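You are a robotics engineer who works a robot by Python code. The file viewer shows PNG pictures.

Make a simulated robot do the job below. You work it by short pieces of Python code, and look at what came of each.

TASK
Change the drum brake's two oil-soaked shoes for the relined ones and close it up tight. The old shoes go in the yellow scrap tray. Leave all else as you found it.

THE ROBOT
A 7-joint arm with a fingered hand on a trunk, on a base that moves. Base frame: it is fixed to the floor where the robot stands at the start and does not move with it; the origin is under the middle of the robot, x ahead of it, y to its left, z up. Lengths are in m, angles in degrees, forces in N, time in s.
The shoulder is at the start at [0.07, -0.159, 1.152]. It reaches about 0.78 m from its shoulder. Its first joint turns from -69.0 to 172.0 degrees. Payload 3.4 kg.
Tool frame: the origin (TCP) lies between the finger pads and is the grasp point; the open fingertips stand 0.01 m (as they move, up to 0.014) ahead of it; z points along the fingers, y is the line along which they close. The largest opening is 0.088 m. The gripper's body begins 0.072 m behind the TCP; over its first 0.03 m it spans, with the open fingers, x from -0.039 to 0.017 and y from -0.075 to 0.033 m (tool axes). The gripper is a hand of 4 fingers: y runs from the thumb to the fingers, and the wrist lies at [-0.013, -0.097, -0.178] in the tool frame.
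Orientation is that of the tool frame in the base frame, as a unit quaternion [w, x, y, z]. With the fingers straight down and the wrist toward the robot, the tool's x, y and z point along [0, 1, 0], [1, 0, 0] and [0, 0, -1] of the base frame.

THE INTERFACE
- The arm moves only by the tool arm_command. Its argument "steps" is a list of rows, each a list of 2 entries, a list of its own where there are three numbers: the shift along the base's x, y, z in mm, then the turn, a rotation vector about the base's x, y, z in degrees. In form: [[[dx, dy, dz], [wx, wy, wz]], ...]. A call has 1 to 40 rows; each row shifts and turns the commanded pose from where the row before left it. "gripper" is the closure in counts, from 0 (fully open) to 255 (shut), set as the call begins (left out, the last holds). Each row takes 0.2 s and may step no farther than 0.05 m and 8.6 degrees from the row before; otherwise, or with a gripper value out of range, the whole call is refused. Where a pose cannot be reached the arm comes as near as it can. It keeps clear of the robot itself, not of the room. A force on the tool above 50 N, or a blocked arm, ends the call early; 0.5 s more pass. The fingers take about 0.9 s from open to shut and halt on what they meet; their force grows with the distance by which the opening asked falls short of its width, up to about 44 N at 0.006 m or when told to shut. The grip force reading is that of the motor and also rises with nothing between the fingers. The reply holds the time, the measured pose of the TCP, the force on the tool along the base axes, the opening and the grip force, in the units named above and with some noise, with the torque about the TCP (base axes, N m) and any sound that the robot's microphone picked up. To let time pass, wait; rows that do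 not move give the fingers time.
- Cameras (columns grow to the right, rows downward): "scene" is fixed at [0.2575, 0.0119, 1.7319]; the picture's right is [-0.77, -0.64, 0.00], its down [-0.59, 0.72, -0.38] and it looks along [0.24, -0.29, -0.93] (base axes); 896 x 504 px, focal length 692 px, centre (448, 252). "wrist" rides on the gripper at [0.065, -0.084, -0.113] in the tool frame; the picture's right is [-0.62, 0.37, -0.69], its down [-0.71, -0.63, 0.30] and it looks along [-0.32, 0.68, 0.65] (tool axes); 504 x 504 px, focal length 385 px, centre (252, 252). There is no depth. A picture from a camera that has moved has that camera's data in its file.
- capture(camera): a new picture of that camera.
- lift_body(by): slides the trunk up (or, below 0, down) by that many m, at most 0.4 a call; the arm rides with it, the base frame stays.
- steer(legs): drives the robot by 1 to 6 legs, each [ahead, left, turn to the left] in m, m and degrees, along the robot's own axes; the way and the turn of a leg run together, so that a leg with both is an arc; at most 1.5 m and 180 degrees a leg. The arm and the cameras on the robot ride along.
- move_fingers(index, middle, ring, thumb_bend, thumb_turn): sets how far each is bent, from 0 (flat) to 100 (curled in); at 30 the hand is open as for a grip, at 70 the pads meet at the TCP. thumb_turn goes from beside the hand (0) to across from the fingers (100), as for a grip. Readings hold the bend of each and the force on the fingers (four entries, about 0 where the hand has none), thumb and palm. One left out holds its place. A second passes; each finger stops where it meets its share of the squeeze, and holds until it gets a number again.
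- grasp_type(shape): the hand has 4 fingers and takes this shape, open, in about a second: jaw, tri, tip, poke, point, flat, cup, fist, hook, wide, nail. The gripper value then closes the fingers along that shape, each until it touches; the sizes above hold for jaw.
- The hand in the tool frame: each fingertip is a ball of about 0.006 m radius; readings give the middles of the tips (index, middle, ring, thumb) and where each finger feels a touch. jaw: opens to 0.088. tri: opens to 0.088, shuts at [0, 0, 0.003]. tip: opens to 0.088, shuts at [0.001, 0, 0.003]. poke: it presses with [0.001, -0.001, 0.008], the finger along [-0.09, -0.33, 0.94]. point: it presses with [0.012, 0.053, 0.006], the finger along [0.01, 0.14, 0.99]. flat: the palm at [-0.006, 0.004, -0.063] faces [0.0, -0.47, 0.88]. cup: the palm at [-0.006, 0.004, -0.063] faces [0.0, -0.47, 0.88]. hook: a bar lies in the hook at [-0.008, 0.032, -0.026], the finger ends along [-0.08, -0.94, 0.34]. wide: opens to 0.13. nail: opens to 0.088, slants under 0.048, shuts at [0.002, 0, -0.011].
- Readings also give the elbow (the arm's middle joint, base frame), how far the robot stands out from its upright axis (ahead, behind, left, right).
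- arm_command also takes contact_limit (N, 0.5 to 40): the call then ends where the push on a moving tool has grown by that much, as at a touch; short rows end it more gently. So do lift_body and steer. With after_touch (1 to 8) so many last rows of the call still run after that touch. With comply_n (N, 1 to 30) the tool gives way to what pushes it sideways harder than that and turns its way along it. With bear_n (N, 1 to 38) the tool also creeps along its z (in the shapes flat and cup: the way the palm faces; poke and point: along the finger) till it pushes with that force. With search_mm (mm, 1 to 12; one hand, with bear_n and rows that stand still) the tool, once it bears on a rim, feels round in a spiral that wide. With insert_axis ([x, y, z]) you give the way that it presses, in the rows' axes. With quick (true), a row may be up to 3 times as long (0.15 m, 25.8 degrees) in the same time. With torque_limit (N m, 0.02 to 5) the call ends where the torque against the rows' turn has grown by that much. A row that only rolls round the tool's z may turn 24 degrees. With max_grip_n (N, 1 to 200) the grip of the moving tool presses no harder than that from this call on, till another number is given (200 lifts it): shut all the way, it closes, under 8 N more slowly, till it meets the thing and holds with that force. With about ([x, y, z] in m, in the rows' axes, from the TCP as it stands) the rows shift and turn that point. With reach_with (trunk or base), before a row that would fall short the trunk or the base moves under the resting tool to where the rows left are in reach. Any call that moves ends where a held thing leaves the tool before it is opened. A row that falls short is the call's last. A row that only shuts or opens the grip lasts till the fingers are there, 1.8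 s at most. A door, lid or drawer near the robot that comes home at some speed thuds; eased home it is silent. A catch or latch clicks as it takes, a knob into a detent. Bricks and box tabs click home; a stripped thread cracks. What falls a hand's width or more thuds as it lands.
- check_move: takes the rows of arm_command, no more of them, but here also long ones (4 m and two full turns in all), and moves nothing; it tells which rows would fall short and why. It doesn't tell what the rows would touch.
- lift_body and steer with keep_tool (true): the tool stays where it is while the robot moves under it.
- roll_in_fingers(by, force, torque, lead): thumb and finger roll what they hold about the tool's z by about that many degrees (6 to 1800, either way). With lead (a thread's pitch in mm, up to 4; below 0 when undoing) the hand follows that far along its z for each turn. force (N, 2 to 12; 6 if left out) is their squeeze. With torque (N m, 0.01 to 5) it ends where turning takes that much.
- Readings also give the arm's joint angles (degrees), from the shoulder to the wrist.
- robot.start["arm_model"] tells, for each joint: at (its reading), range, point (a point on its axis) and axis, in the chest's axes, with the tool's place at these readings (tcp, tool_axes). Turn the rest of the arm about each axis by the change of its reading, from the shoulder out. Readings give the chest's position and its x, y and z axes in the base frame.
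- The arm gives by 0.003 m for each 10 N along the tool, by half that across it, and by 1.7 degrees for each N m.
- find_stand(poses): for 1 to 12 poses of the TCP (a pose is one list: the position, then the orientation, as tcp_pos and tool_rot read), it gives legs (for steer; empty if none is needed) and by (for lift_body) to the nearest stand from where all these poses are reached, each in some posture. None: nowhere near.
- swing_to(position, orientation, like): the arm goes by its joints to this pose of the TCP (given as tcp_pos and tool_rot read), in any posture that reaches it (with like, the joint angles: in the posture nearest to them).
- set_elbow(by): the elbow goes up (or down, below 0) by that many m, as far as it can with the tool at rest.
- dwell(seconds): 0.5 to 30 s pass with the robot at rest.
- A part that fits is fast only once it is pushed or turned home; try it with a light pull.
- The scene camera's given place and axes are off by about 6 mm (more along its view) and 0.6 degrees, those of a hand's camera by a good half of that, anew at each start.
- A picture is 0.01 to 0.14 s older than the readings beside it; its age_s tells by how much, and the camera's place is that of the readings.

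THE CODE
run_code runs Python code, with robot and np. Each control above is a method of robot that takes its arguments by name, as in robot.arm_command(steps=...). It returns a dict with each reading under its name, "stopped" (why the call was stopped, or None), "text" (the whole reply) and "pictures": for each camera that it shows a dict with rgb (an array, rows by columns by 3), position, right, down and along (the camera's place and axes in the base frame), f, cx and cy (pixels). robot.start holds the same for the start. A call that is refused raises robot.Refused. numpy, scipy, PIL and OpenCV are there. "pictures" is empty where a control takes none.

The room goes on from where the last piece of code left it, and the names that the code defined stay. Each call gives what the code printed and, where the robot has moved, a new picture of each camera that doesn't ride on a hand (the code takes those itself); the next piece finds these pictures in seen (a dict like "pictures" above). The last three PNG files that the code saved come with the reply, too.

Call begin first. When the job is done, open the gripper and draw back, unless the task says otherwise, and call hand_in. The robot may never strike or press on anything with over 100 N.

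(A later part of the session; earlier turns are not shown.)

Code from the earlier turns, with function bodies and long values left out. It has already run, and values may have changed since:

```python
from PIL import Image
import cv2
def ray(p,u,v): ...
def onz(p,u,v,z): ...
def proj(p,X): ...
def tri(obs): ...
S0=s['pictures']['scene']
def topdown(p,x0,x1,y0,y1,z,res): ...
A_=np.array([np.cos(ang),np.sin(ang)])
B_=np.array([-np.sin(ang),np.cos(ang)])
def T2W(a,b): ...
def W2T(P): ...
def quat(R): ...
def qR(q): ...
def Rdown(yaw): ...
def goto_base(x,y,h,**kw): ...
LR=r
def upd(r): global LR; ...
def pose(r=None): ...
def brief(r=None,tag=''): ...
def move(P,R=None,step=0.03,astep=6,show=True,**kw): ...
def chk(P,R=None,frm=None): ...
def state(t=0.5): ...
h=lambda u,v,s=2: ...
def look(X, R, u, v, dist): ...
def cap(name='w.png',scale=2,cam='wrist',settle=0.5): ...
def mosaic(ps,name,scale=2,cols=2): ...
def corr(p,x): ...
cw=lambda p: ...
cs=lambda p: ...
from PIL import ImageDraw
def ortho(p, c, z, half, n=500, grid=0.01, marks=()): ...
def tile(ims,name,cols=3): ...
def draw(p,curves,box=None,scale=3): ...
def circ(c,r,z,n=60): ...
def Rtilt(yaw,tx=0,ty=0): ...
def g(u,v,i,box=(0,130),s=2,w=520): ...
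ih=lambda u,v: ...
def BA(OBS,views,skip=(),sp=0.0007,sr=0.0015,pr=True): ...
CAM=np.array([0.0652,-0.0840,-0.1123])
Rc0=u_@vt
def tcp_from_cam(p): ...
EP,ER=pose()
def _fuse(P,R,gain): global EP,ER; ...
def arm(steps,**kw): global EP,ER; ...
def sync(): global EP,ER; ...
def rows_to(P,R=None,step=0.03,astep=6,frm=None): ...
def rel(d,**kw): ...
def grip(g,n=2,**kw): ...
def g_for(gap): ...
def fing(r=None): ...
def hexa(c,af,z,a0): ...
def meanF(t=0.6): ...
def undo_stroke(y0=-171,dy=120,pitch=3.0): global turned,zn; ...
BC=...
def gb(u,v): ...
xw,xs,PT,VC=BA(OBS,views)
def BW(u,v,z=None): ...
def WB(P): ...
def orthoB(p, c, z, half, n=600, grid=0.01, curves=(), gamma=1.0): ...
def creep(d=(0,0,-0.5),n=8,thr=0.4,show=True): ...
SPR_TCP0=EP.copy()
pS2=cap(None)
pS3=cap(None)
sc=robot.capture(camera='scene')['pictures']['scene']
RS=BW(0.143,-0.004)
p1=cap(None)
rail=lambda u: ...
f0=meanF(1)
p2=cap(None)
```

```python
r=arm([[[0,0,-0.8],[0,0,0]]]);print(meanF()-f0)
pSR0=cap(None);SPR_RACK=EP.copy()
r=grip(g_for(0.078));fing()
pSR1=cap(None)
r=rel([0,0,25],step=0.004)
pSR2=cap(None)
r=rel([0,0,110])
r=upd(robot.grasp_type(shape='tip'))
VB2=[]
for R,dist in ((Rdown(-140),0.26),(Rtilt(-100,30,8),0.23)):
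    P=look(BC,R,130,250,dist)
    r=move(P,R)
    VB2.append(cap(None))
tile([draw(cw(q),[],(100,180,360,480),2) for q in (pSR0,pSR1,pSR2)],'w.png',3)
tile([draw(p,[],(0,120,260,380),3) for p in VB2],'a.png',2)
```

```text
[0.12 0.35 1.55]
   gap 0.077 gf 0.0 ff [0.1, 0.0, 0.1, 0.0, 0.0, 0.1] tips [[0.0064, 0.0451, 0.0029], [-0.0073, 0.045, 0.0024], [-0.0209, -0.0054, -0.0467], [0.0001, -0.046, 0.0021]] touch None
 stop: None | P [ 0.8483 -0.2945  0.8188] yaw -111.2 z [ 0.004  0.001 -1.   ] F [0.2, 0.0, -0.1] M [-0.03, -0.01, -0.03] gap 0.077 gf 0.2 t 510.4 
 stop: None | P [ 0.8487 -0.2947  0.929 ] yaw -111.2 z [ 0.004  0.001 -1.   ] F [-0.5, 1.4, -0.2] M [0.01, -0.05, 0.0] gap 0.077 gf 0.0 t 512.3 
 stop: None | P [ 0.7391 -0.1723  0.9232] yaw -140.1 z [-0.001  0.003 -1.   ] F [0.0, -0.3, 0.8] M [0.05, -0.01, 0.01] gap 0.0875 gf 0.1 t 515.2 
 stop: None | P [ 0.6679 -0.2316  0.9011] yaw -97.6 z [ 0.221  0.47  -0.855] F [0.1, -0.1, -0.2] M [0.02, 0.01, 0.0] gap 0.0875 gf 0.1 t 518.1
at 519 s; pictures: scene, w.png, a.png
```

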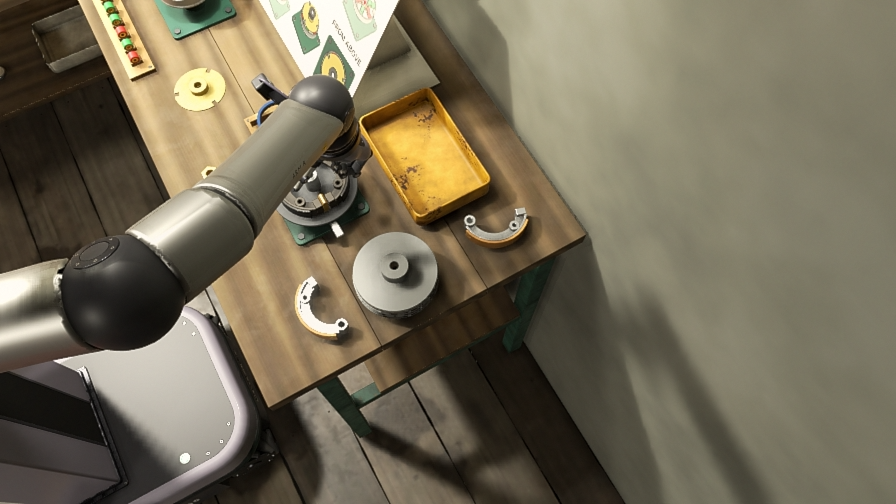

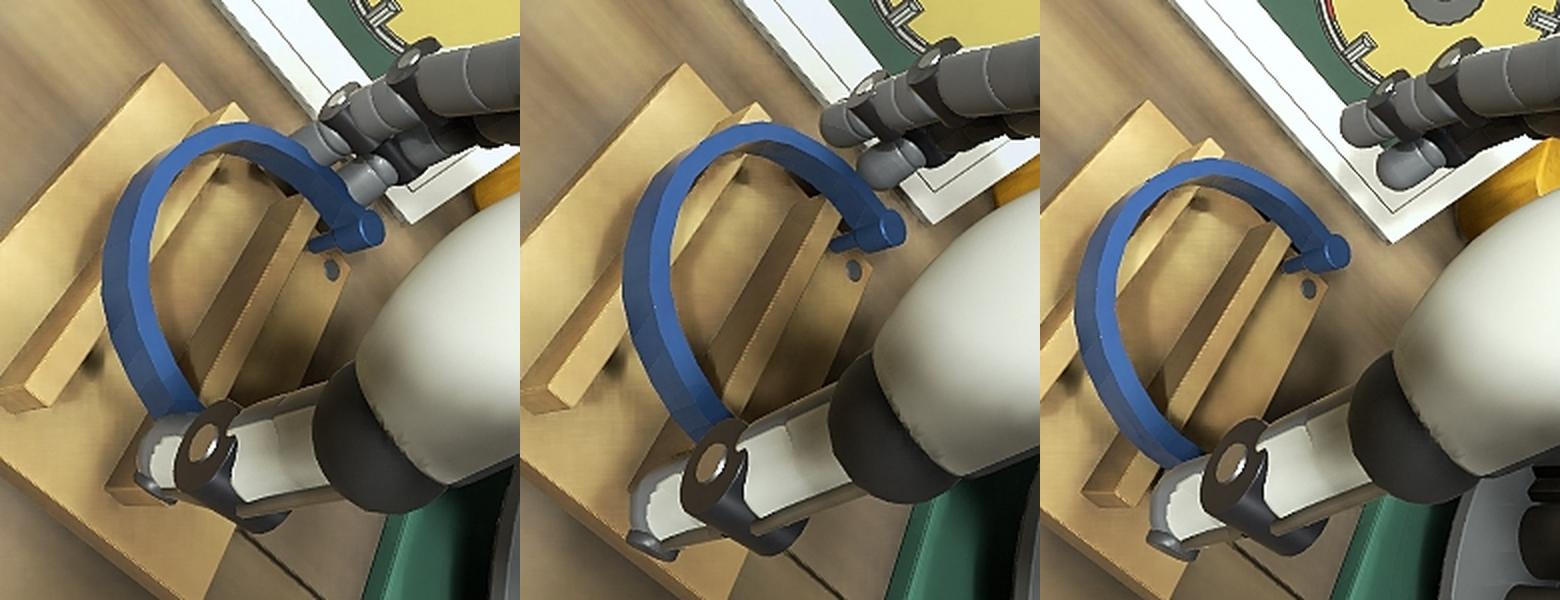

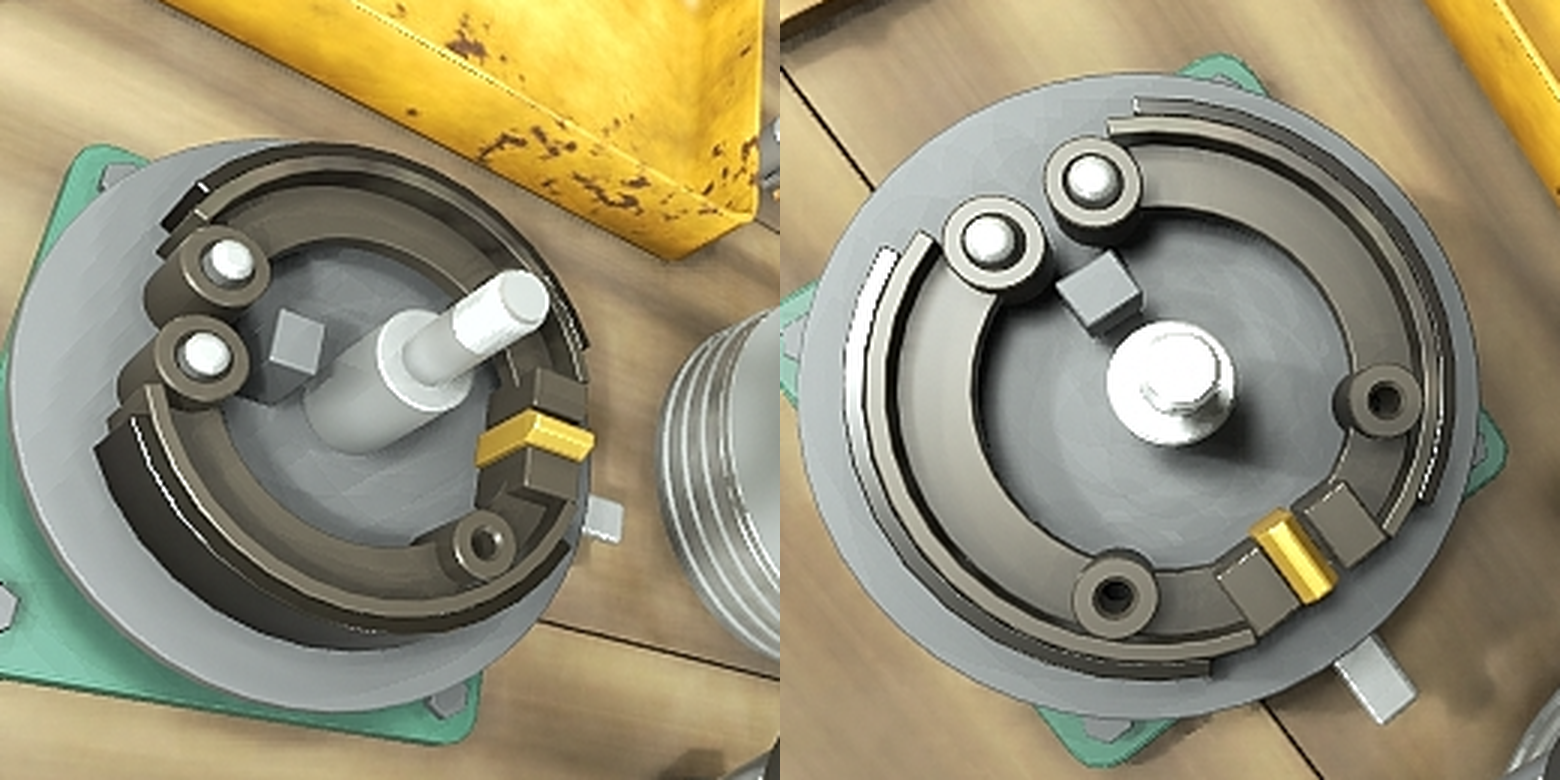

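```python
r=move([0.66,-0.15,0.97],Rdown(-111))
r=upd(robot.grasp_type(shape='tri'))
def toolcam(p):
    # wrist picture with the camera placed in the tool frame
    q=dict(p);q['position']=CAM.copy();q['right'],q['down'],q['along']=Rc0.T
    return corr(q,xw)
def orthoYZ(p,x,n=700,half=0.07,c=(0,-0.04)):
    res=2*half/n;t=(np.arange(n)+.5)*res
    Zz,Yy=np.meshgrid(c[1]-half+t,c[0]-half+t,indexing='ij')
    uv=proj(toolcam(p),np.stack([np.full_like(Yy,x),Yy,Zz],-1)).astype(np.float32)
    im=Image.fromarray(cv2.remap(p['rgb'],uv[...,0],uv[...,1],cv2.INTER_CUBIC));d=ImageDraw.Draw(im,'RGBA')
    for i in range(-7,8):
        t=n/2+i*0.01/res
        d.line([(t,0),(t,n)],fill=(255,0,0,160) if i==0 else (0,200,0,90));d.line([(0,t),(n,t)],fill=(255,0,0,160) if i==4 else (0,200,0,90))
    return im
r=grip(g_for(0.028),max_grip_n=200);fing();pH=cap(None)
sc=robot.capture(camera='scene')['pictures']['scene']
tile([orthoYZ(pH,0.0),orthoYZ(pH,0.007)],'a.png')
u,v=proj(cs(sc),EP).astype(int);print(u,v)
pts=[EP+ER@np.array([0,y,z]) for y in(-0.04,0,0.04) for z in (0,-0.02,-0.04,-0.06)]
draw(cs(sc),pts,(u-90,v-90,u+60,v+40),6).save('b.png')
```

```text
stop: None | P [ 0.6588 -0.1505  0.9702] yaw -110.8 z [-0.003  0.005 -1.   ] F [0.1, -0.2, 0.0] M [0.01, 0.03, 0.0] gap 0.0875 gf 0.2 t 520.4 
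   gap 0.0278 gf 0.0 ff [0.0, 0.0, 0.0, 0.0, 0.1, 0.0] tips [[0.0067, 0.0204, 0.0021], [-0.0066, 0.0196, 0.0026], [-0.0213, -0.0063, -0.0456], [0.0004, -0.0215, 0.0026]] touch None
274 196
at 525 s; pictures: scene, a.png, b.png
```

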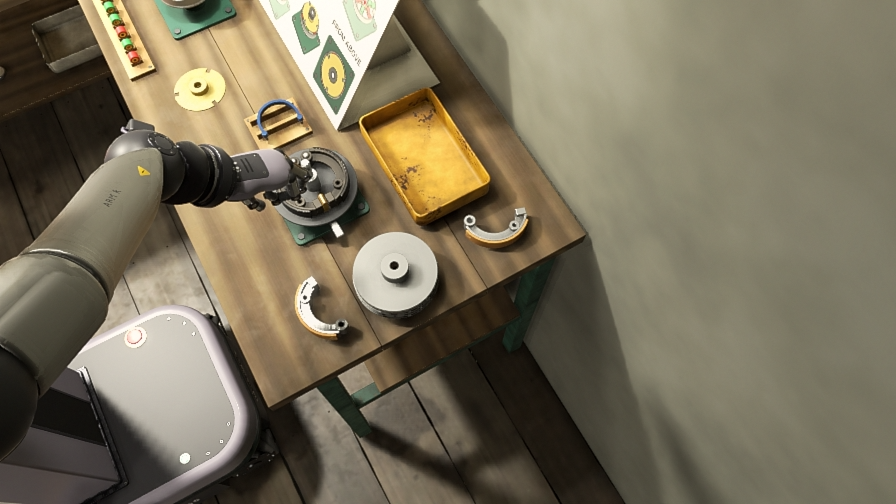

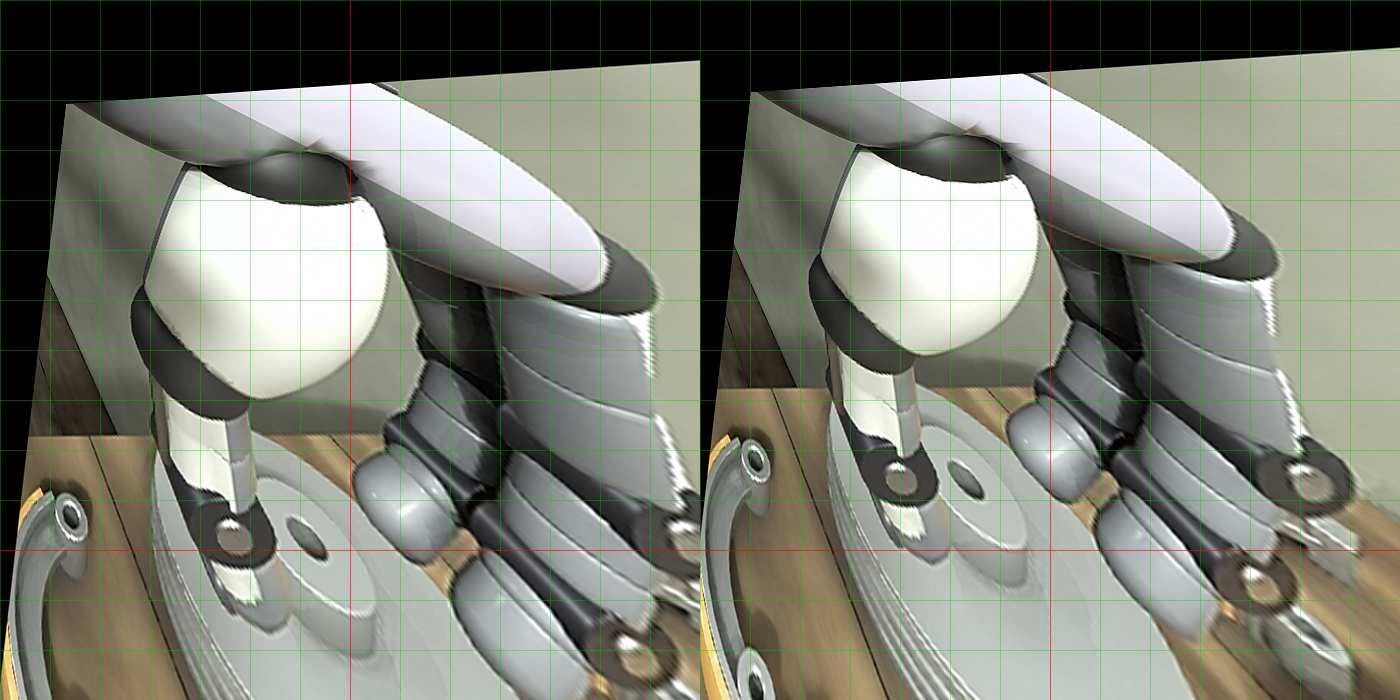

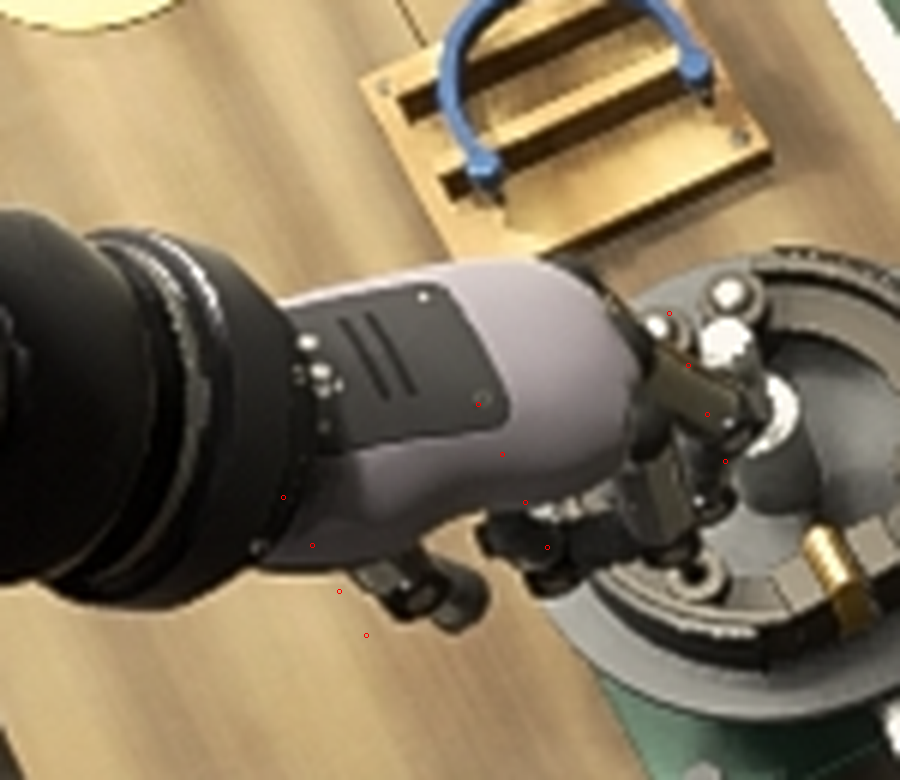

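```python
r=grip(g_for(0.060));fing()
G=BW(-0.001,0)
r=move([G[0],G[1],0.93],Rdown(-111))
r=move([G[0],G[1],0.87],Rdown(-111),step=0.01,contact_limit=3)
r=move([G[0],G[1],0.838],Rdown(-111),step=0.004,contact_limit=3)
r=move([G[0],G[1],0.830],Rdown(-111),step=0.001,contact_limit=2);fing()
if not r['stopped']: creep((0,0,-0.7),8,thr=0.3)
p2=cap(None)
tile([draw(cw(q),[],(40,150,400,500),3) for q in(p2,)],'w.png',3)
```

```text
gap 0.0593 gf 0.2 ff [0.1, 0.0, 0.1, 0.0, 0.0, 0.1] tips [[0.0069, 0.0355, 0.0037], [-0.0068, 0.0356, 0.0028], [-0.0213, -0.0063, -0.0456], [-0.0005, -0.0367, 0.0022]] touch None
 stop: None | P [ 0.7174 -0.2381  0.9298] yaw -111.0 z [-0.003 -0.008 -1.   ] F [0.5, 0.0, 0.3] M [-0.03, -0.02, -0.02] gap 0.0593 gf 0.1 t 528.2 
 stop: None | P [ 0.7169 -0.2391  0.8716] yaw -110.9 z [ 0.004  0.001 -1.   ] F [-0.6, -0.4, -0.1] M [0.0, 0.01, -0.01] gap 0.0593 gf 0.0 t 531.2 
 stop: None | P [ 0.7164 -0.2368  0.838 ] yaw -110.9 z [-0.004  0.001 -1.   ] F [-0.5, 0.0, 0.6] M [-0.01, 0.01, -0.02] gap 0.0593 gf 0.1 t 533.6 
 stop: None | P [ 0.7167 -0.2378  0.8305] yaw -111.0 z [-0.006  0.003 -1.   ] F [-0.4, 0.4, 0.0] M [0.0, 0.03, 0.03] gap 0.0593 gf 0.1 t 535.8 
   gap 0.0593 gf 0.1 ff [0.0, 0.1, 0.0, 0.0, 0.1, 0.0] tips [[0.0069, 0.0355, 0.0037], [-0.0068, 0.0356, 0.0028], [-0.0213, -0.0063, -0.0456], [-0.0005, -0.0367, 0.0022]] touch None
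[0.7173, -0.2368, 0.8287] [ 0.7169 -0.2376  0.8292] [0.1, 0.1, 0.0, 0.0, 0.0, 0.0] None
[0.7169, -0.2379, 0.8279] [ 0.7169 -0.2377  0.8283] [0.0, 0.1, 0.0, 0.0, 0.0, 0.0] None
[0.717, -0.238, 0.8278] [ 0.7169 -0.2378  0.8277] [0.0, 0.0, 0.0, 0.1, 0.0, 0.0] None
[0.7173, -0.2381, 0.8276] [ 0.717  -0.2379  0.8272] [0.1, 0.0, 0.0, 0.0, 0.1, 0.1] None
[0.7175, -0.2371, 0.8278] [ 0.7172 -0.2376  0.8269] [0.0, 0.0, 0.0, 0.1, 0.0, 0.0] None
[0.7167, -0.2363, 0.8271] [ 0.717  -0.2372  0.8264] [0.0, 0.0, 0.0, 0.0, 0.1, 0.0] None
[0.717, -0.2363, 0.8266] [ 0.717 -0.237  0.826] [0.0, 1.3, 0.0, 0.0, 0.0, 0.0] [None, [-0.0085, 0.0354, 0.0097], None, None]
at 540 s; pictures: scene, w.png
```

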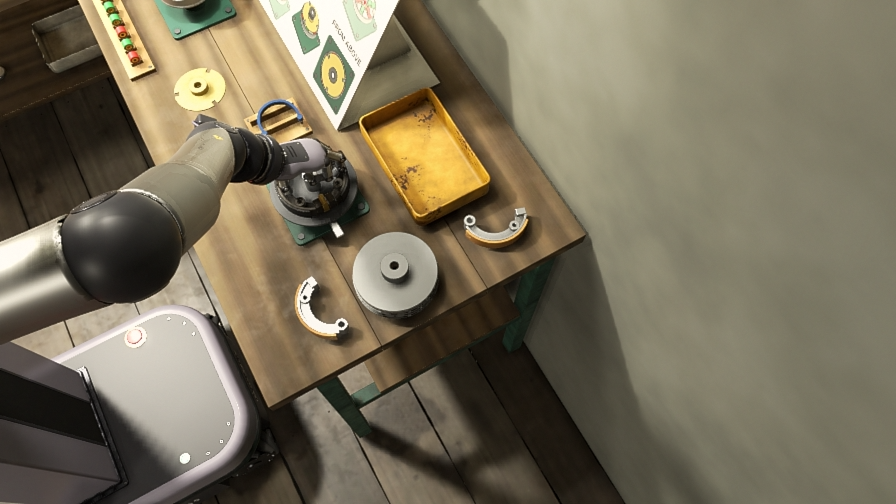

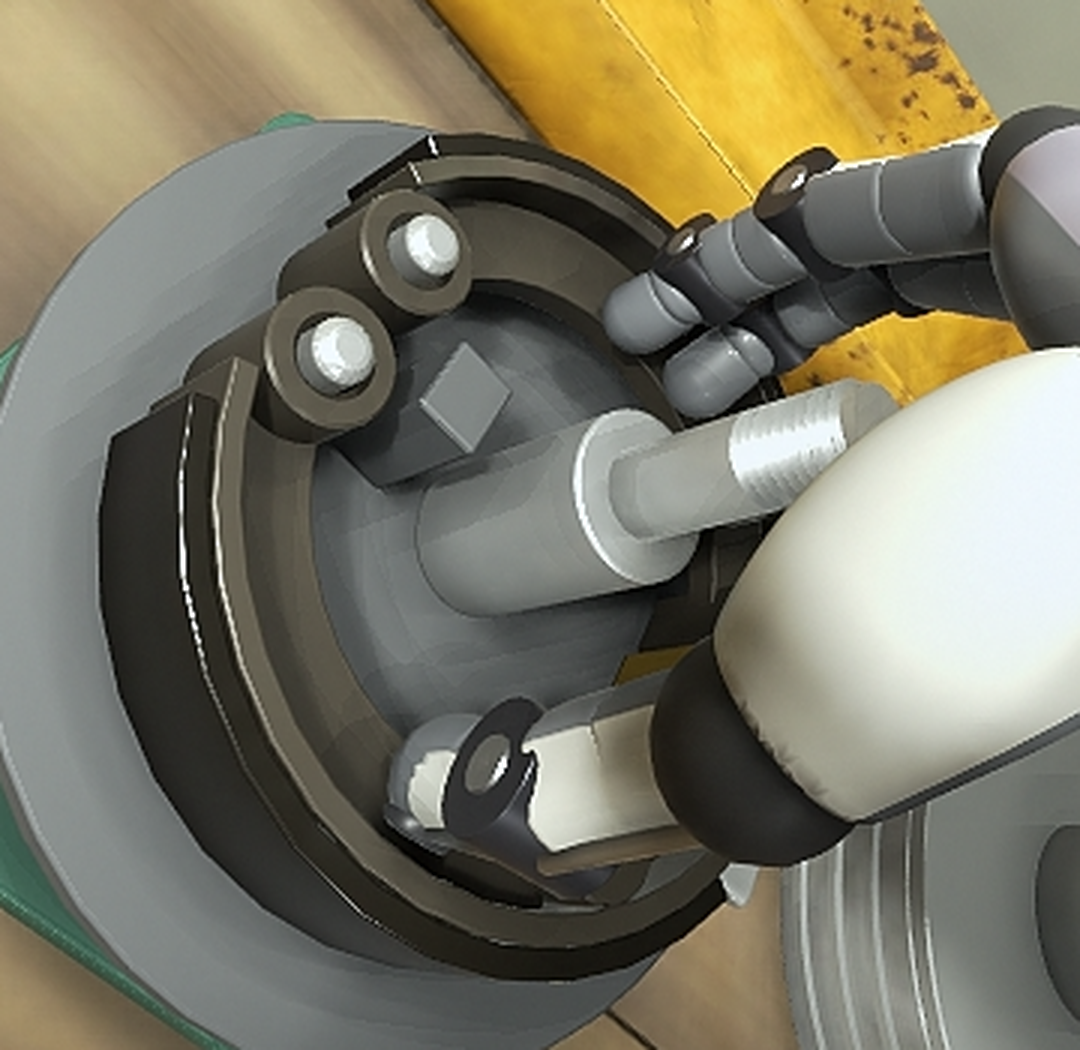

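```python
r=arm([[[0,0,0.6],[0,0,0]]])
f0=meanF()
for gp in (0.070,0.080,0.088):
    r=grip(g_for(gp));fing();print(meanF()-f0)
p2=cap(None)
tile([draw(cw(q),[],(0,110,400,504),2) for q in(p2,)],'w.png',3)
```

```text
gap 0.0712 gf 0.1 ff [0.0, 1.4, 0.0, 0.0, 0.2, 0.0] tips [[0.0065, 0.04, 0.004], [-0.0078, 0.0425, 0.0023], [-0.0213, -0.0063, -0.0456], [-0.0003, -0.0416, 0.0033]] touch [None, [-0.0078, 0.0478, 0.0055], None, None]
[-0.1  -0.28  0.18]
   gap 0.0798 gf 0.1 ff [0.0, 1.8, 0.0, 0.0, 0.1, 0.0] tips [[0.0073, 0.0455, 0.0038], [-0.0076, 0.0474, 0.0028], [-0.0213, -0.0063, -0.0456], [0.0005, -0.0469, 0.0013]] touch [None, [-0.0107, 0.0515, 0.0031], None, None]
[ 1.24  0.09 -1.02]
   gap 0.087 gf 0.0 ff [0.1, 3.3, 0.1, 0.0, 0.2, 0.0] tips [[0.0072, 0.0496, 0.0022], [-0.0071, 0.0503, 0.0024], [-0.0213, -0.0063, -0.0456], [0.0003, -0.05, 0.001]] touch [None, [-0.0113, 0.0536, 0.0024], None, None]
[ 2.77  0.5  -1.29]
at 548 s; pictures: scene, w.png
```

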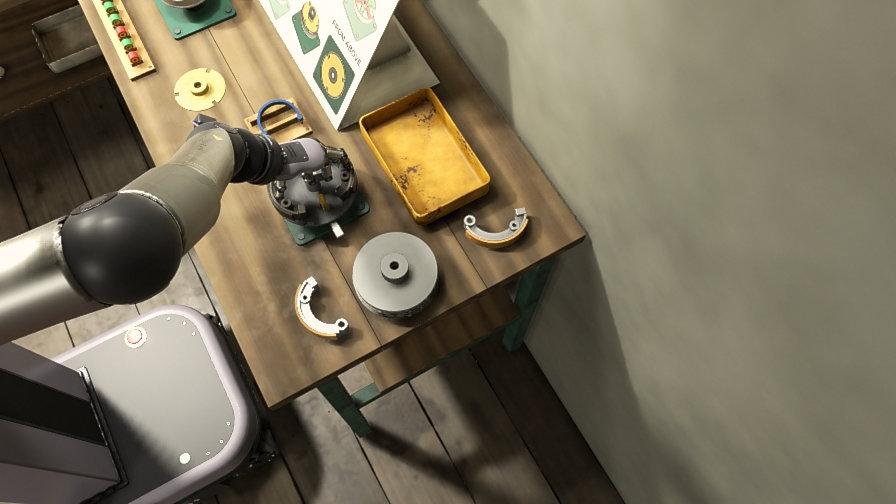

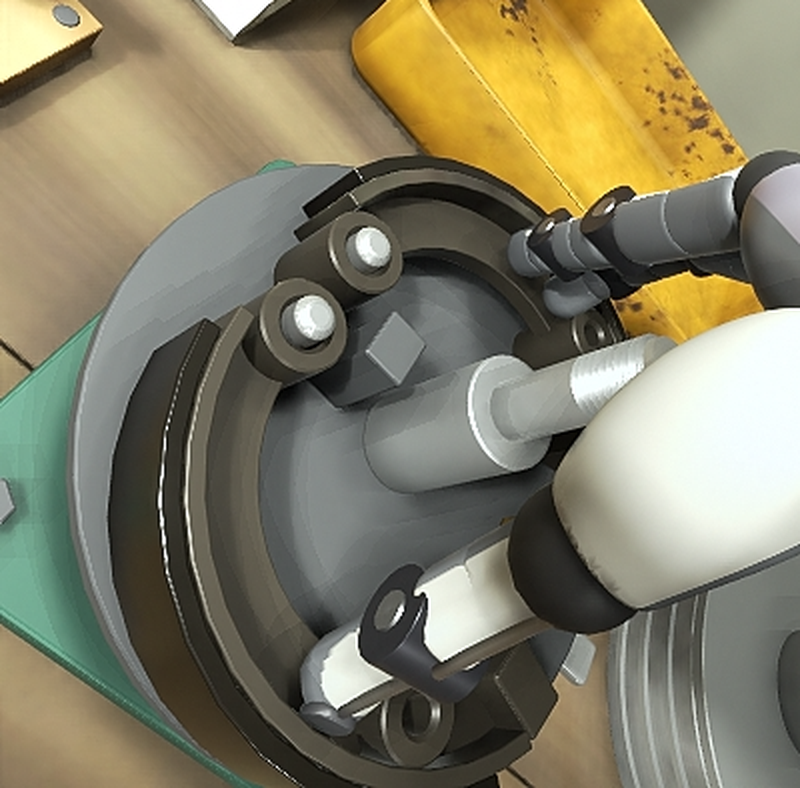

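```python
def relB(du,dv,dz=0,**kw):
    d=du*A_+dv*B_
    return rel([d[0],d[1],dz],**kw)
r=relB(4,0,step=0.001);fing()
r=relB(0,-3,step=0.001,contact_limit=4);fing()
r=relB(0,12,step=0.001,contact_limit=4);fing()
r=relB(0,-5,step=0.002);fing()
r=grip(g_for(0.078))
r=rel([0,0,20],step=0.003,contact_limit=3)
r=rel([0,0,80],step=0.015)
def topview(X=BC,dist=0.23,yaw=-100):
    R=Rtilt(yaw,30,8);r=move(look(X,R,130,250,dist),R,show=False)
    if r['stopped']: brief()
    return cap(None)
pt=topview()
orthoB(cw(pt),[0,0],0.822,0.08,960,gamma=0.7).save('a.png')
```

```text
stop: None | P [ 0.7203 -0.2392  0.8261] yaw -111.2 z [ 0.002 -0.002 -1.   ] F [1.4, 1.2, -0.1] M [0.03, -0.01, 0.05] gap 0.0879 gf 0.0 t 549.1 
   gap 0.0879 gf 0.0 ff [0.1, 1.5, 0.0, 0.0, 0.0, 0.0] tips [[0.0072, 0.0496, 0.0022], [-0.0074, 0.0509, 0.0035], [-0.0213, -0.0063, -0.0456], [0.0003, -0.05, 0.001]] touch [None, [-0.0117, 0.0547, 0.0022], None, None]
 stop: None | P [ 0.7185 -0.2424  0.8262] yaw -111.1 z [ 0.004 -0.003 -1.   ] F [0.5, 1.2, 0.4] M [-0.03, 0.01, 0.08] gap 0.087 gf 0.0 t 550.9 
   gap 0.087 gf 0.0 ff [0.0, 2.2, 0.0, 0.0, 0.0, 0.0] tips [[0.007, 0.0462, 0.0029], [-0.007, 0.0499, 0.0037], [-0.0213, -0.0063, -0.0456], [0.0003, -0.05, 0.001]] touch [None, [-0.0103, 0.0523, 0.0041], None, None]
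 stop: None | P [ 0.7223 -0.2293  0.8261] yaw -111.2 z [-0.    -0.002 -1.   ] F [-0.3, -1.7, 0.5] M [0.03, 0.01, -0.04] gap 0.0782 gf 0.1 t 554.1 
   gap 0.0782 gf 0.1 ff [0.1, 0.1, 0.0, 0.0, 1.6, 0.1] tips [[0.0069, 0.0472, 0.0026], [-0.0083, 0.0499, 0.003], [-0.0213, -0.0063, -0.0456], [0.0013, -0.0484, 0.0002]] touch [None, None, None, [-0.0009, -0.0548, 0.0019]]
 stop: None | P [ 0.7216 -0.2339  0.8268] yaw -111.1 z [ 0.002 -0.002 -1.   ] F [-0.2, -0.5, -0.7] M [-0.03, 0.0, 0.02] gap 0.0863 gf 0.2 t 555.3 
   gap 0.0863 gf 0.2 ff [0.0, 0.3, 0.0, 0.0, 0.1, 0.0] tips [[0.0069, 0.0472, 0.0026], [-0.0083, 0.0499, 0.003], [-0.0213, -0.0063, -0.0456], [-0.0003, -0.0494, 0.0011]] touch None
 stop: None | P [ 0.7203 -0.2332  0.845 ] yaw -111.2 z [ 0.001 -0.004 -1.   ] F [-0.2, -0.1, -0.6] M [-0.01, 0.0, -0.01] gap 0.0771 gf 0.1 t 558.8 
 stop: None | P [ 0.7216 -0.2357  0.9253] yaw -111.2 z [ 0.001 -0.004 -1.   ] F [0.2, -0.4, -0.7] M [-0.02, 0.01, 0.05] gap 0.0771 gf 0.0 t 560.5
at 563 s; pictures: scene, a.png
```

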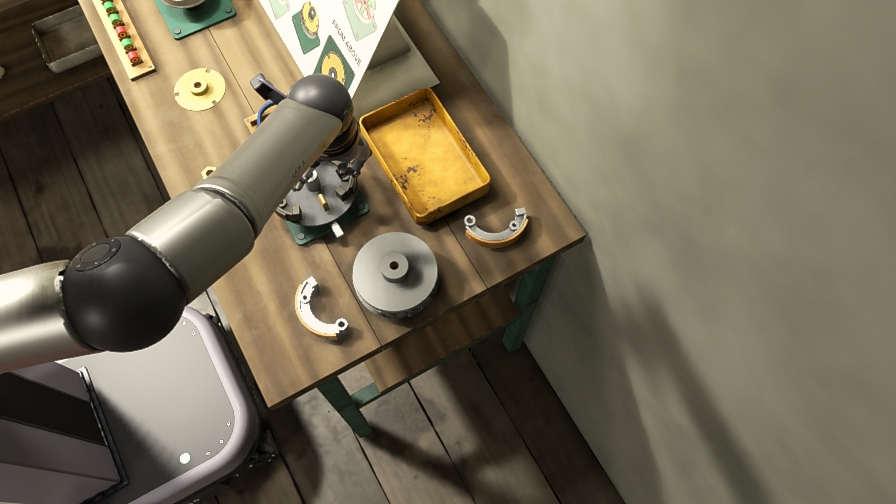

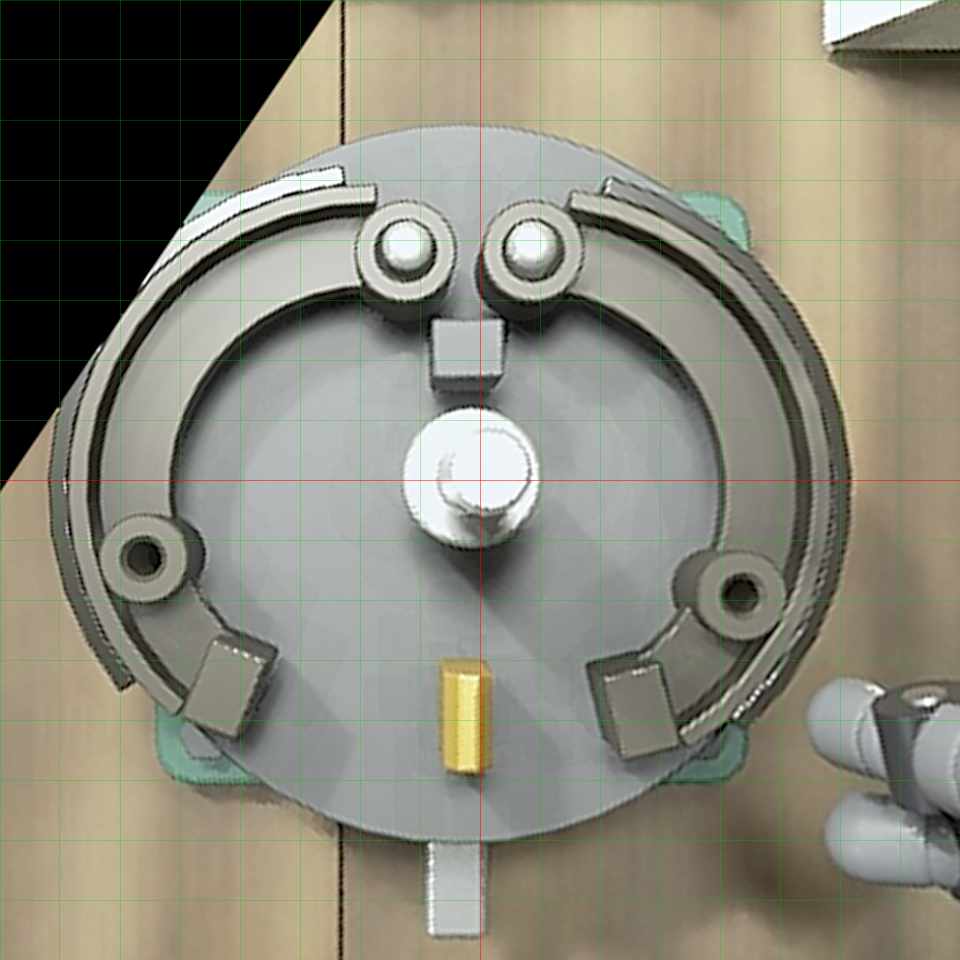

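```python
for uv in ((361,121),(430,88),(490,183),(417,215)): print(W2T(onz(cs(S0),*uv,0.795)))
EYE=np.array([0.0386,0.0105]);BOSS=np.array([-0.0256,0.0307])
def rot2(v,deg):
    c,s_=np.cos(np.radians(deg)),np.sin(np.radians(deg));return np.array(v)@np.array([[c,s_],[-s_,c]])
def shoe_pose(eye,boss,side):
    # side +1: front type, -1: rear type. Returns (centre of curvature, angle of the model's u axis) in the base frame
    m=np.array([1,side]);d0=(BOSS-EYE)*m;d=np.array(boss)[:2]-np.array(eye)[:2]
    th=np.degrees(np.arctan2(d[1],d[0])-np.arctan2(d0[1],d0[0]));th=(th+180)%360-180
    mid=(np.array(boss)[:2]+np.array(eye)[:2])/2
    return mid-rot2((EYE+BOSS)/2*m,th),th
def swung(side,sw):
    m=np.array([1,side]);th=-21-side*sw
    return BW(*(EYE*m))-rot2(EYE*m,th),th
def shoe_grip(c,th,side,fingers_in,phi=90,r=0.0432):
    a=th+side*phi
    P=c+r*np.array([np.cos(np.radians(a)),np.sin(np.radians(a))])
    yaw=a+180 if fingers_in else a
    return P,(yaw+180)%360-180
r=move([0.70,-0.22,0.93],Rdown(-111))
r=upd(robot.lift_body(by=-0.08,keep_tool=True));sync();brief();print(r['joint angles'],r['elbow'])
PF,yF=shoe_grip(*swung(1,22.6),1,True);PR,yR=shoe_grip(*swung(-1,13.4),-1,False)
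print(WB(PF),yF,WB(PR),yR)
chk([*PF,0.816],Rdown(yF));chk([*PR,0.816],Rdown(yR))
chk([*T2W(0.28,-0.39),0.776],Rdown(-111));chk([*T2W(0.2,-0.36),0.776],Rdown(-111))
```

```text
[ 0.3228 -0.3185]
[ 0.3234 -0.4439]
[ 0.1277 -0.4385]
[ 0.1356 -0.3159]
 stop: None | P [ 0.7007 -0.2185  0.9306] yaw -111.2 z [ 0. -0. -1.] F [0.5, 0.0, 0.3] M [-0.01, 0.01, -0.01] gap 0.0771 gf 0.0 t 565.0 
 stop: None | P [ 0.7019 -0.2192  0.9302] yaw -111.2 z [ 0. -0. -1.] F [0.1, 0.4, 0.5] M [0.02, 0.02, 0.01] gap 0.0771 gf 0.1 t 566.7 
[136.6, 25.7, 43.2, 112.0, -98.7, -47.2, 85.6] [0.5878, 0.0954, 1.2419]
[0.0155 0.0555] -133.60000000000002 [ 0.0086 -0.0513] -97.6
every row is in reach
fingertips at the last pose, as now bent (base frame): [[0.726, -0.23, 0.812], [0.715, -0.221, 0.813], [0.74, -0.174, 0.863], [0.783, -0.159, 0.814]]
every row is in reach
fingertips at the last pose, as now bent (base frame): [[0.708, -0.335, 0.812], [0.693, -0.334, 0.813], [0.686, -0.281, 0.863], [0.712, -0.244, 0.814]]
would fall short: row 3 (row 3: the arm is stretched; short by 0.006 m and 0.0 degrees; the last pose is in reach with the trunk moved by -0.05 m; with reach_with the robot looks for a place from which the rows are in reach)
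fingertips at the last pose, as now bent (base frame): [[0.665, -0.467, 0.772], [0.651, -0.463, 0.773], [0.656, -0.41, 0.823], [0.69, -0.38, 0.774]]
every row is in reach
fingertips at the last pose, as now bent (base frame): [[0.601, -0.411, 0.772], [0.587, -0.406, 0.773], [0.592, -0.354, 0.823], [0.626, -0.324, 0.774]]
at 567 s; pictures: scene
```

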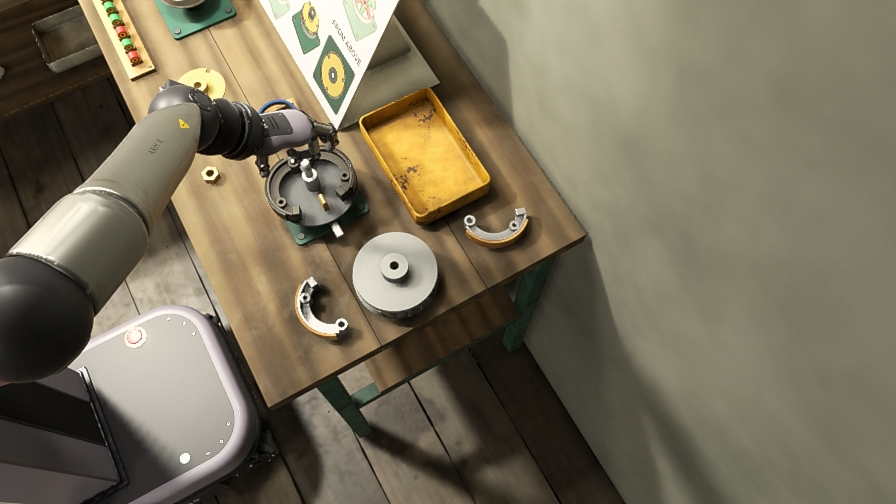

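```python
r=upd(robot.lift_body(by=-0.04,keep_tool=True));sync()
r=grip(g_for(0.028))
def down_to(P,yaw,z,zs=(0.90,0.85)):
    R=Rdown(yaw)
    r=move([*P,zs[0]],R,show=False)
    r=move([*P,zs[1]],R,step=0.008,contact_limit=2.5)
    if r['stopped']: fing();return r
    r=move([*P,z+0.014],R,step=0.003,contact_limit=2.5)
    if r['stopped']: fing();return r
    r=move([*P,z],R,step=0.001,contact_limit=2.5);fing()
    return r
r=down_to(PR,yR,0.816)
p2=cap(None)
tile([draw(cw(q),[],(0,150,400,504),2) for q in(p2,)],'w.png',3)
```

```text
stop: None | P [ 0.7067 -0.2893  0.8506] yaw -97.3 z [-0.    -0.002 -1.   ] F [-0.3, 0.0, 0.0] M [0.01, 0.03, 0.02] gap 0.0272 gf 0.0 t 573.9 
 stop: None | P [ 0.7086 -0.2895  0.8285] yaw -98.0 z [ 0. -0. -1.] F [-0.2, 0.8, -0.3] M [0.03, 0.0, -0.01] gap 0.0272 gf 0.0 t 575.8 
 stop: None | P [ 0.7072 -0.2888  0.8156] yaw -97.9 z [ 0. -0. -1.] F [-0.8, 1.6, -0.2] M [-0.02, 0.01, 0.0] gap 0.0272 gf 0.1 t 579.1 
   gap 0.0272 gf 0.1 ff [0.0, 0.0, 0.1, 0.1, 0.0, 0.1] tips [[0.0069, 0.0192, 0.0026], [-0.0067, 0.02, 0.0032], [-0.0215, -0.0057, -0.0459], [-0.0007, -0.0212, 0.0036]] touch None
at 580 s; pictures: scene, w.png
```

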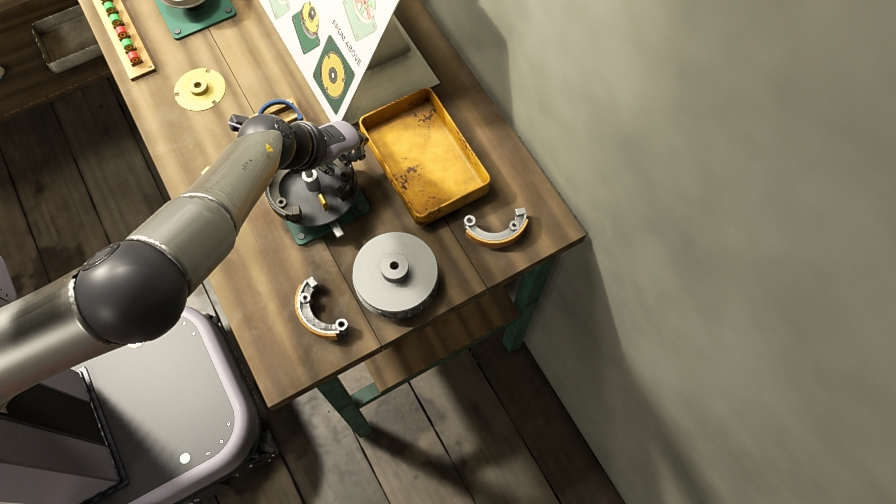

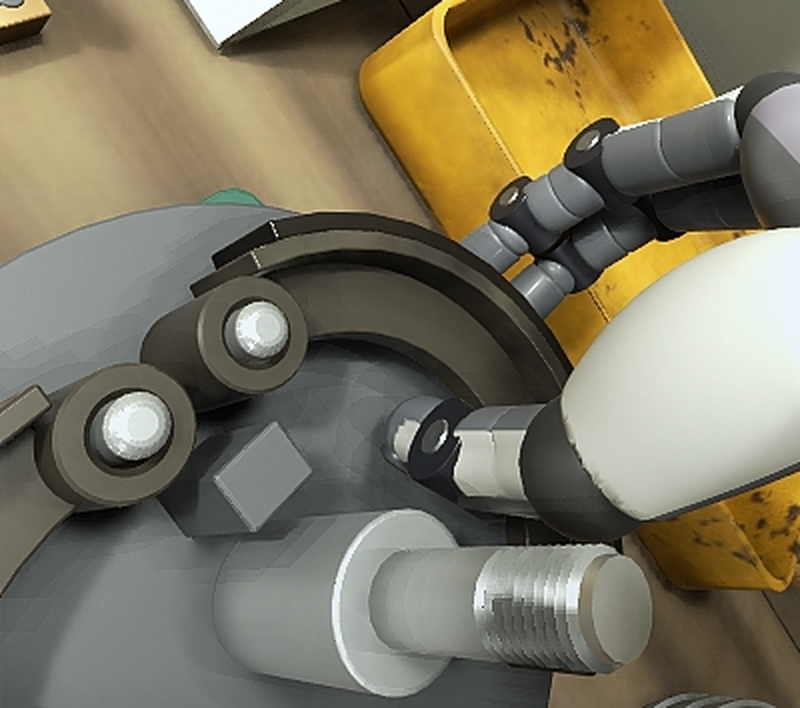

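```python
f0=meanF(1)
r=grip(255,n=4,max_grip_n=14);r=state(1);fing();print(meanF()-f0)
pR0=cap(None);print(EP,WB(EP));ims=[pR0]
for i in range(8):
    r=arm([[[0,0,1.0],[0,0,0]]]*3);f=meanF()-f0;print(i+1,f,LR['finger forces'],LR['finger_gap'])
    if i in(3,7): ims.append(cap(None,settle=0))
    if f[2]<-5: ims.append(cap(None,settle=0));break
tile([draw(cw(q),[],(40,200,340,450),2) for q in ims],'w.png',3)
```

```text
gap 0.0154 gf 13.7 ff [6.2, 5.7, 0.0, 0.0, 12.0, 0.0] tips [[0.0086, 0.0128, 0.0025], [-0.0083, 0.013, 0.0033], [-0.0203, -0.004, -0.0555], [0.0003, -0.0144, 0.0021]] touch [[0.0069, 0.01, 0.0032], [-0.0077, 0.0085, 0.0037], None, [-0.0003, -0.0099, 0.0026]]
[ 0.02 -0.45 -0.12]
[ 0.7073 -0.2891  0.8159] [ 0.0085 -0.0512]
1 [ 0.12 -0.16 -0.89] [6.2, 5.6, 0.0, 0.1, 11.9, 0.1] 0.0154
2 [ 0.02 -0.14 -0.56] [6.2, 5.6, 0.1, 0.0, 11.9, 0.0] 0.0154
3 [ 0.38 -0.37 -1.15] [6.4, 5.4, 0.1, 0.1, 11.8, 0.0] 0.0153
4 [-0.17  0.18 -1.27] [6.3, 6.5, 0.0, 0.1, 12.6, 0.0] 0.0159
5 [ 0.16  0.03 -0.49] [6.3, 6.6, 0.1, 0.0, 12.6, 0.0] 0.016
6 [-0.07 -0.06 -0.87] [6.2, 6.6, 0.1, 0.1, 12.7, 0.0] 0.016
7 [-0.4  -0.5  -0.76] [6.5, 5.3, 0.0, 0.0, 11.8, 0.0] 0.0159
8 [ 0.1  -0.35 -0.76] [6.7, 5.1, 0.0, 0.0, 11.8, 0.0] 0.0159
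at 597 s; pictures: scene, w.png
```

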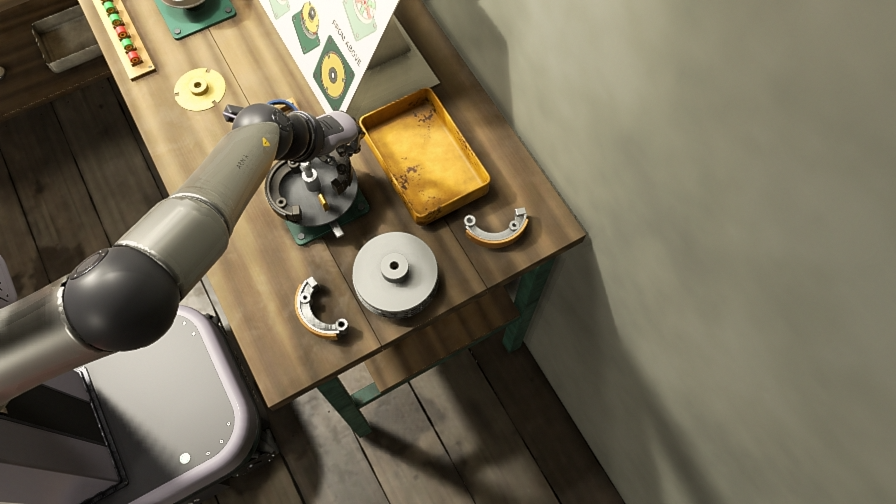

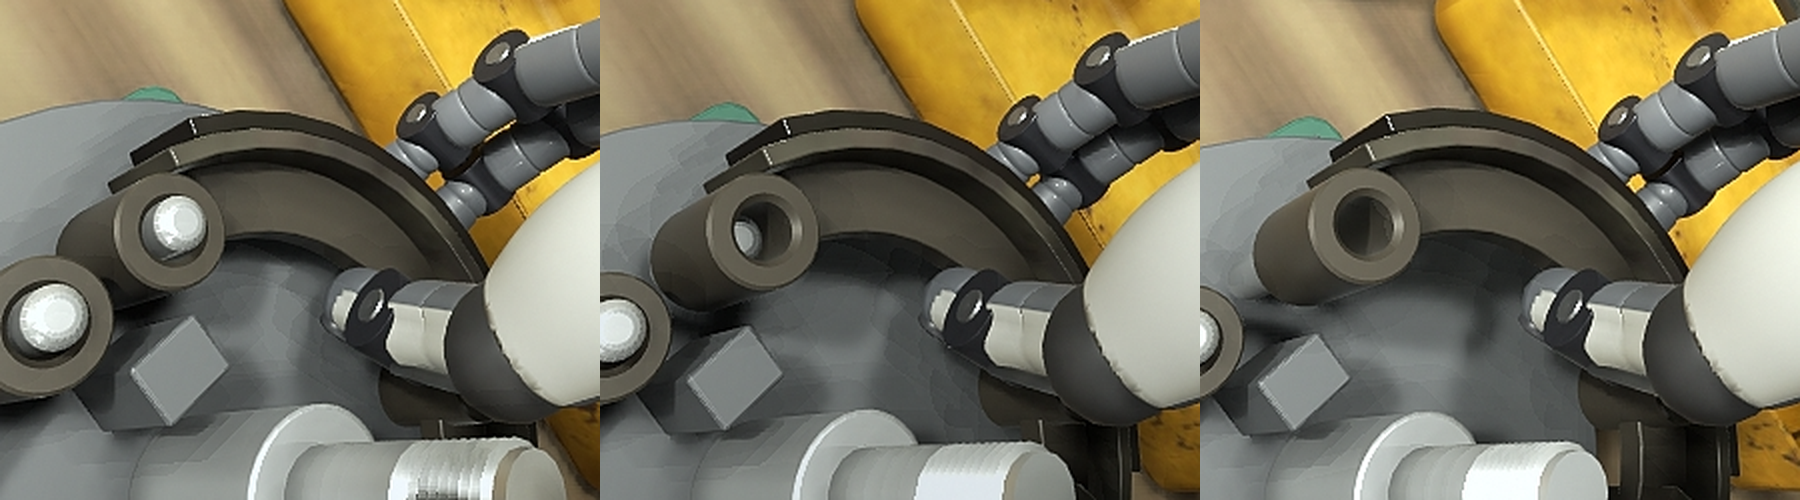

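```python
r=rel([0,0,12],step=0.002,contact_limit=3)
r=rel([0,0,40],step=0.01)
TP=T2W(0.255,-0.381)
r=move([*TP,0.89],Rdown(-102),step=0.02)
r=move([*TP,0.83],Rdown(-102),step=0.012,contact_limit=3)
p=cap(None)
def shoe_outline(c,th,side,z):
    t=np.radians(np.linspace(25,168,30));o=np.stack([np.cos(t),side*np.sin(t)],1)
    e=np.linspace(0,2*np.pi,20);ec=np.stack([np.cos(e),np.sin(e)],1);m=np.array([1,side])
    cv=[o*0.053,o*0.0345,EYE*m+ec*0.0085,BOSS*m+ec*0.0075]
    return [np.c_[c+rot2(x,th),np.full(len(x),z)] for x in cv]
def held_outline(side,fin,z,r=0.0432):
    yaw=np.degrees(np.arctan2(ER[1,1],ER[0,1]));a=yaw+180 if fin else yaw
    c=EP[:2]-r*np.array([np.cos(np.radians(a)),np.sin(np.radians(a))])
    return shoe_outline(c,a-side*90,side,z)
draw(cw(p),held_outline(-1,False,0.762)+held_outline(-1,False,EP[2]+0.006),None,2).save('w.png')
```

```text
stop: None | P [ 0.7062 -0.2895  0.8501] yaw -97.5 z [ 0.002 -0.002 -1.   ] F [-0.2, -0.4, -0.5] M [-0.03, 0.0, 0.0] gap 0.0156 gf 14.3 t 599.3 
 stop: None | P [ 0.7079 -0.2893  0.8914] yaw -97.3 z [ 0.002 -0.002 -1.   ] F [0.2, -0.9, -1.2] M [-0.06, -0.03, 0.02] gap 0.0156 gf 14.0 t 600.7 
 stop: None | P [ 0.6553 -0.4059  0.8894] yaw -102.2 z [-0.001  0.006 -1.   ] F [0.0, -0.6, -1.4] M [-0.02, 0.02, 0.0] gap 0.0156 gf 14.2 t 602.6 
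 stop: None | P [ 0.6539 -0.4052  0.8296] yaw -102.2 z [-0.002  0.004 -1.   ] F [0.2, -0.4, -0.8] M [0.0, 0.0, -0.03] gap 0.0159 gf 13.7 t 605.4
at 606 s; pictures: scene, w.png
```

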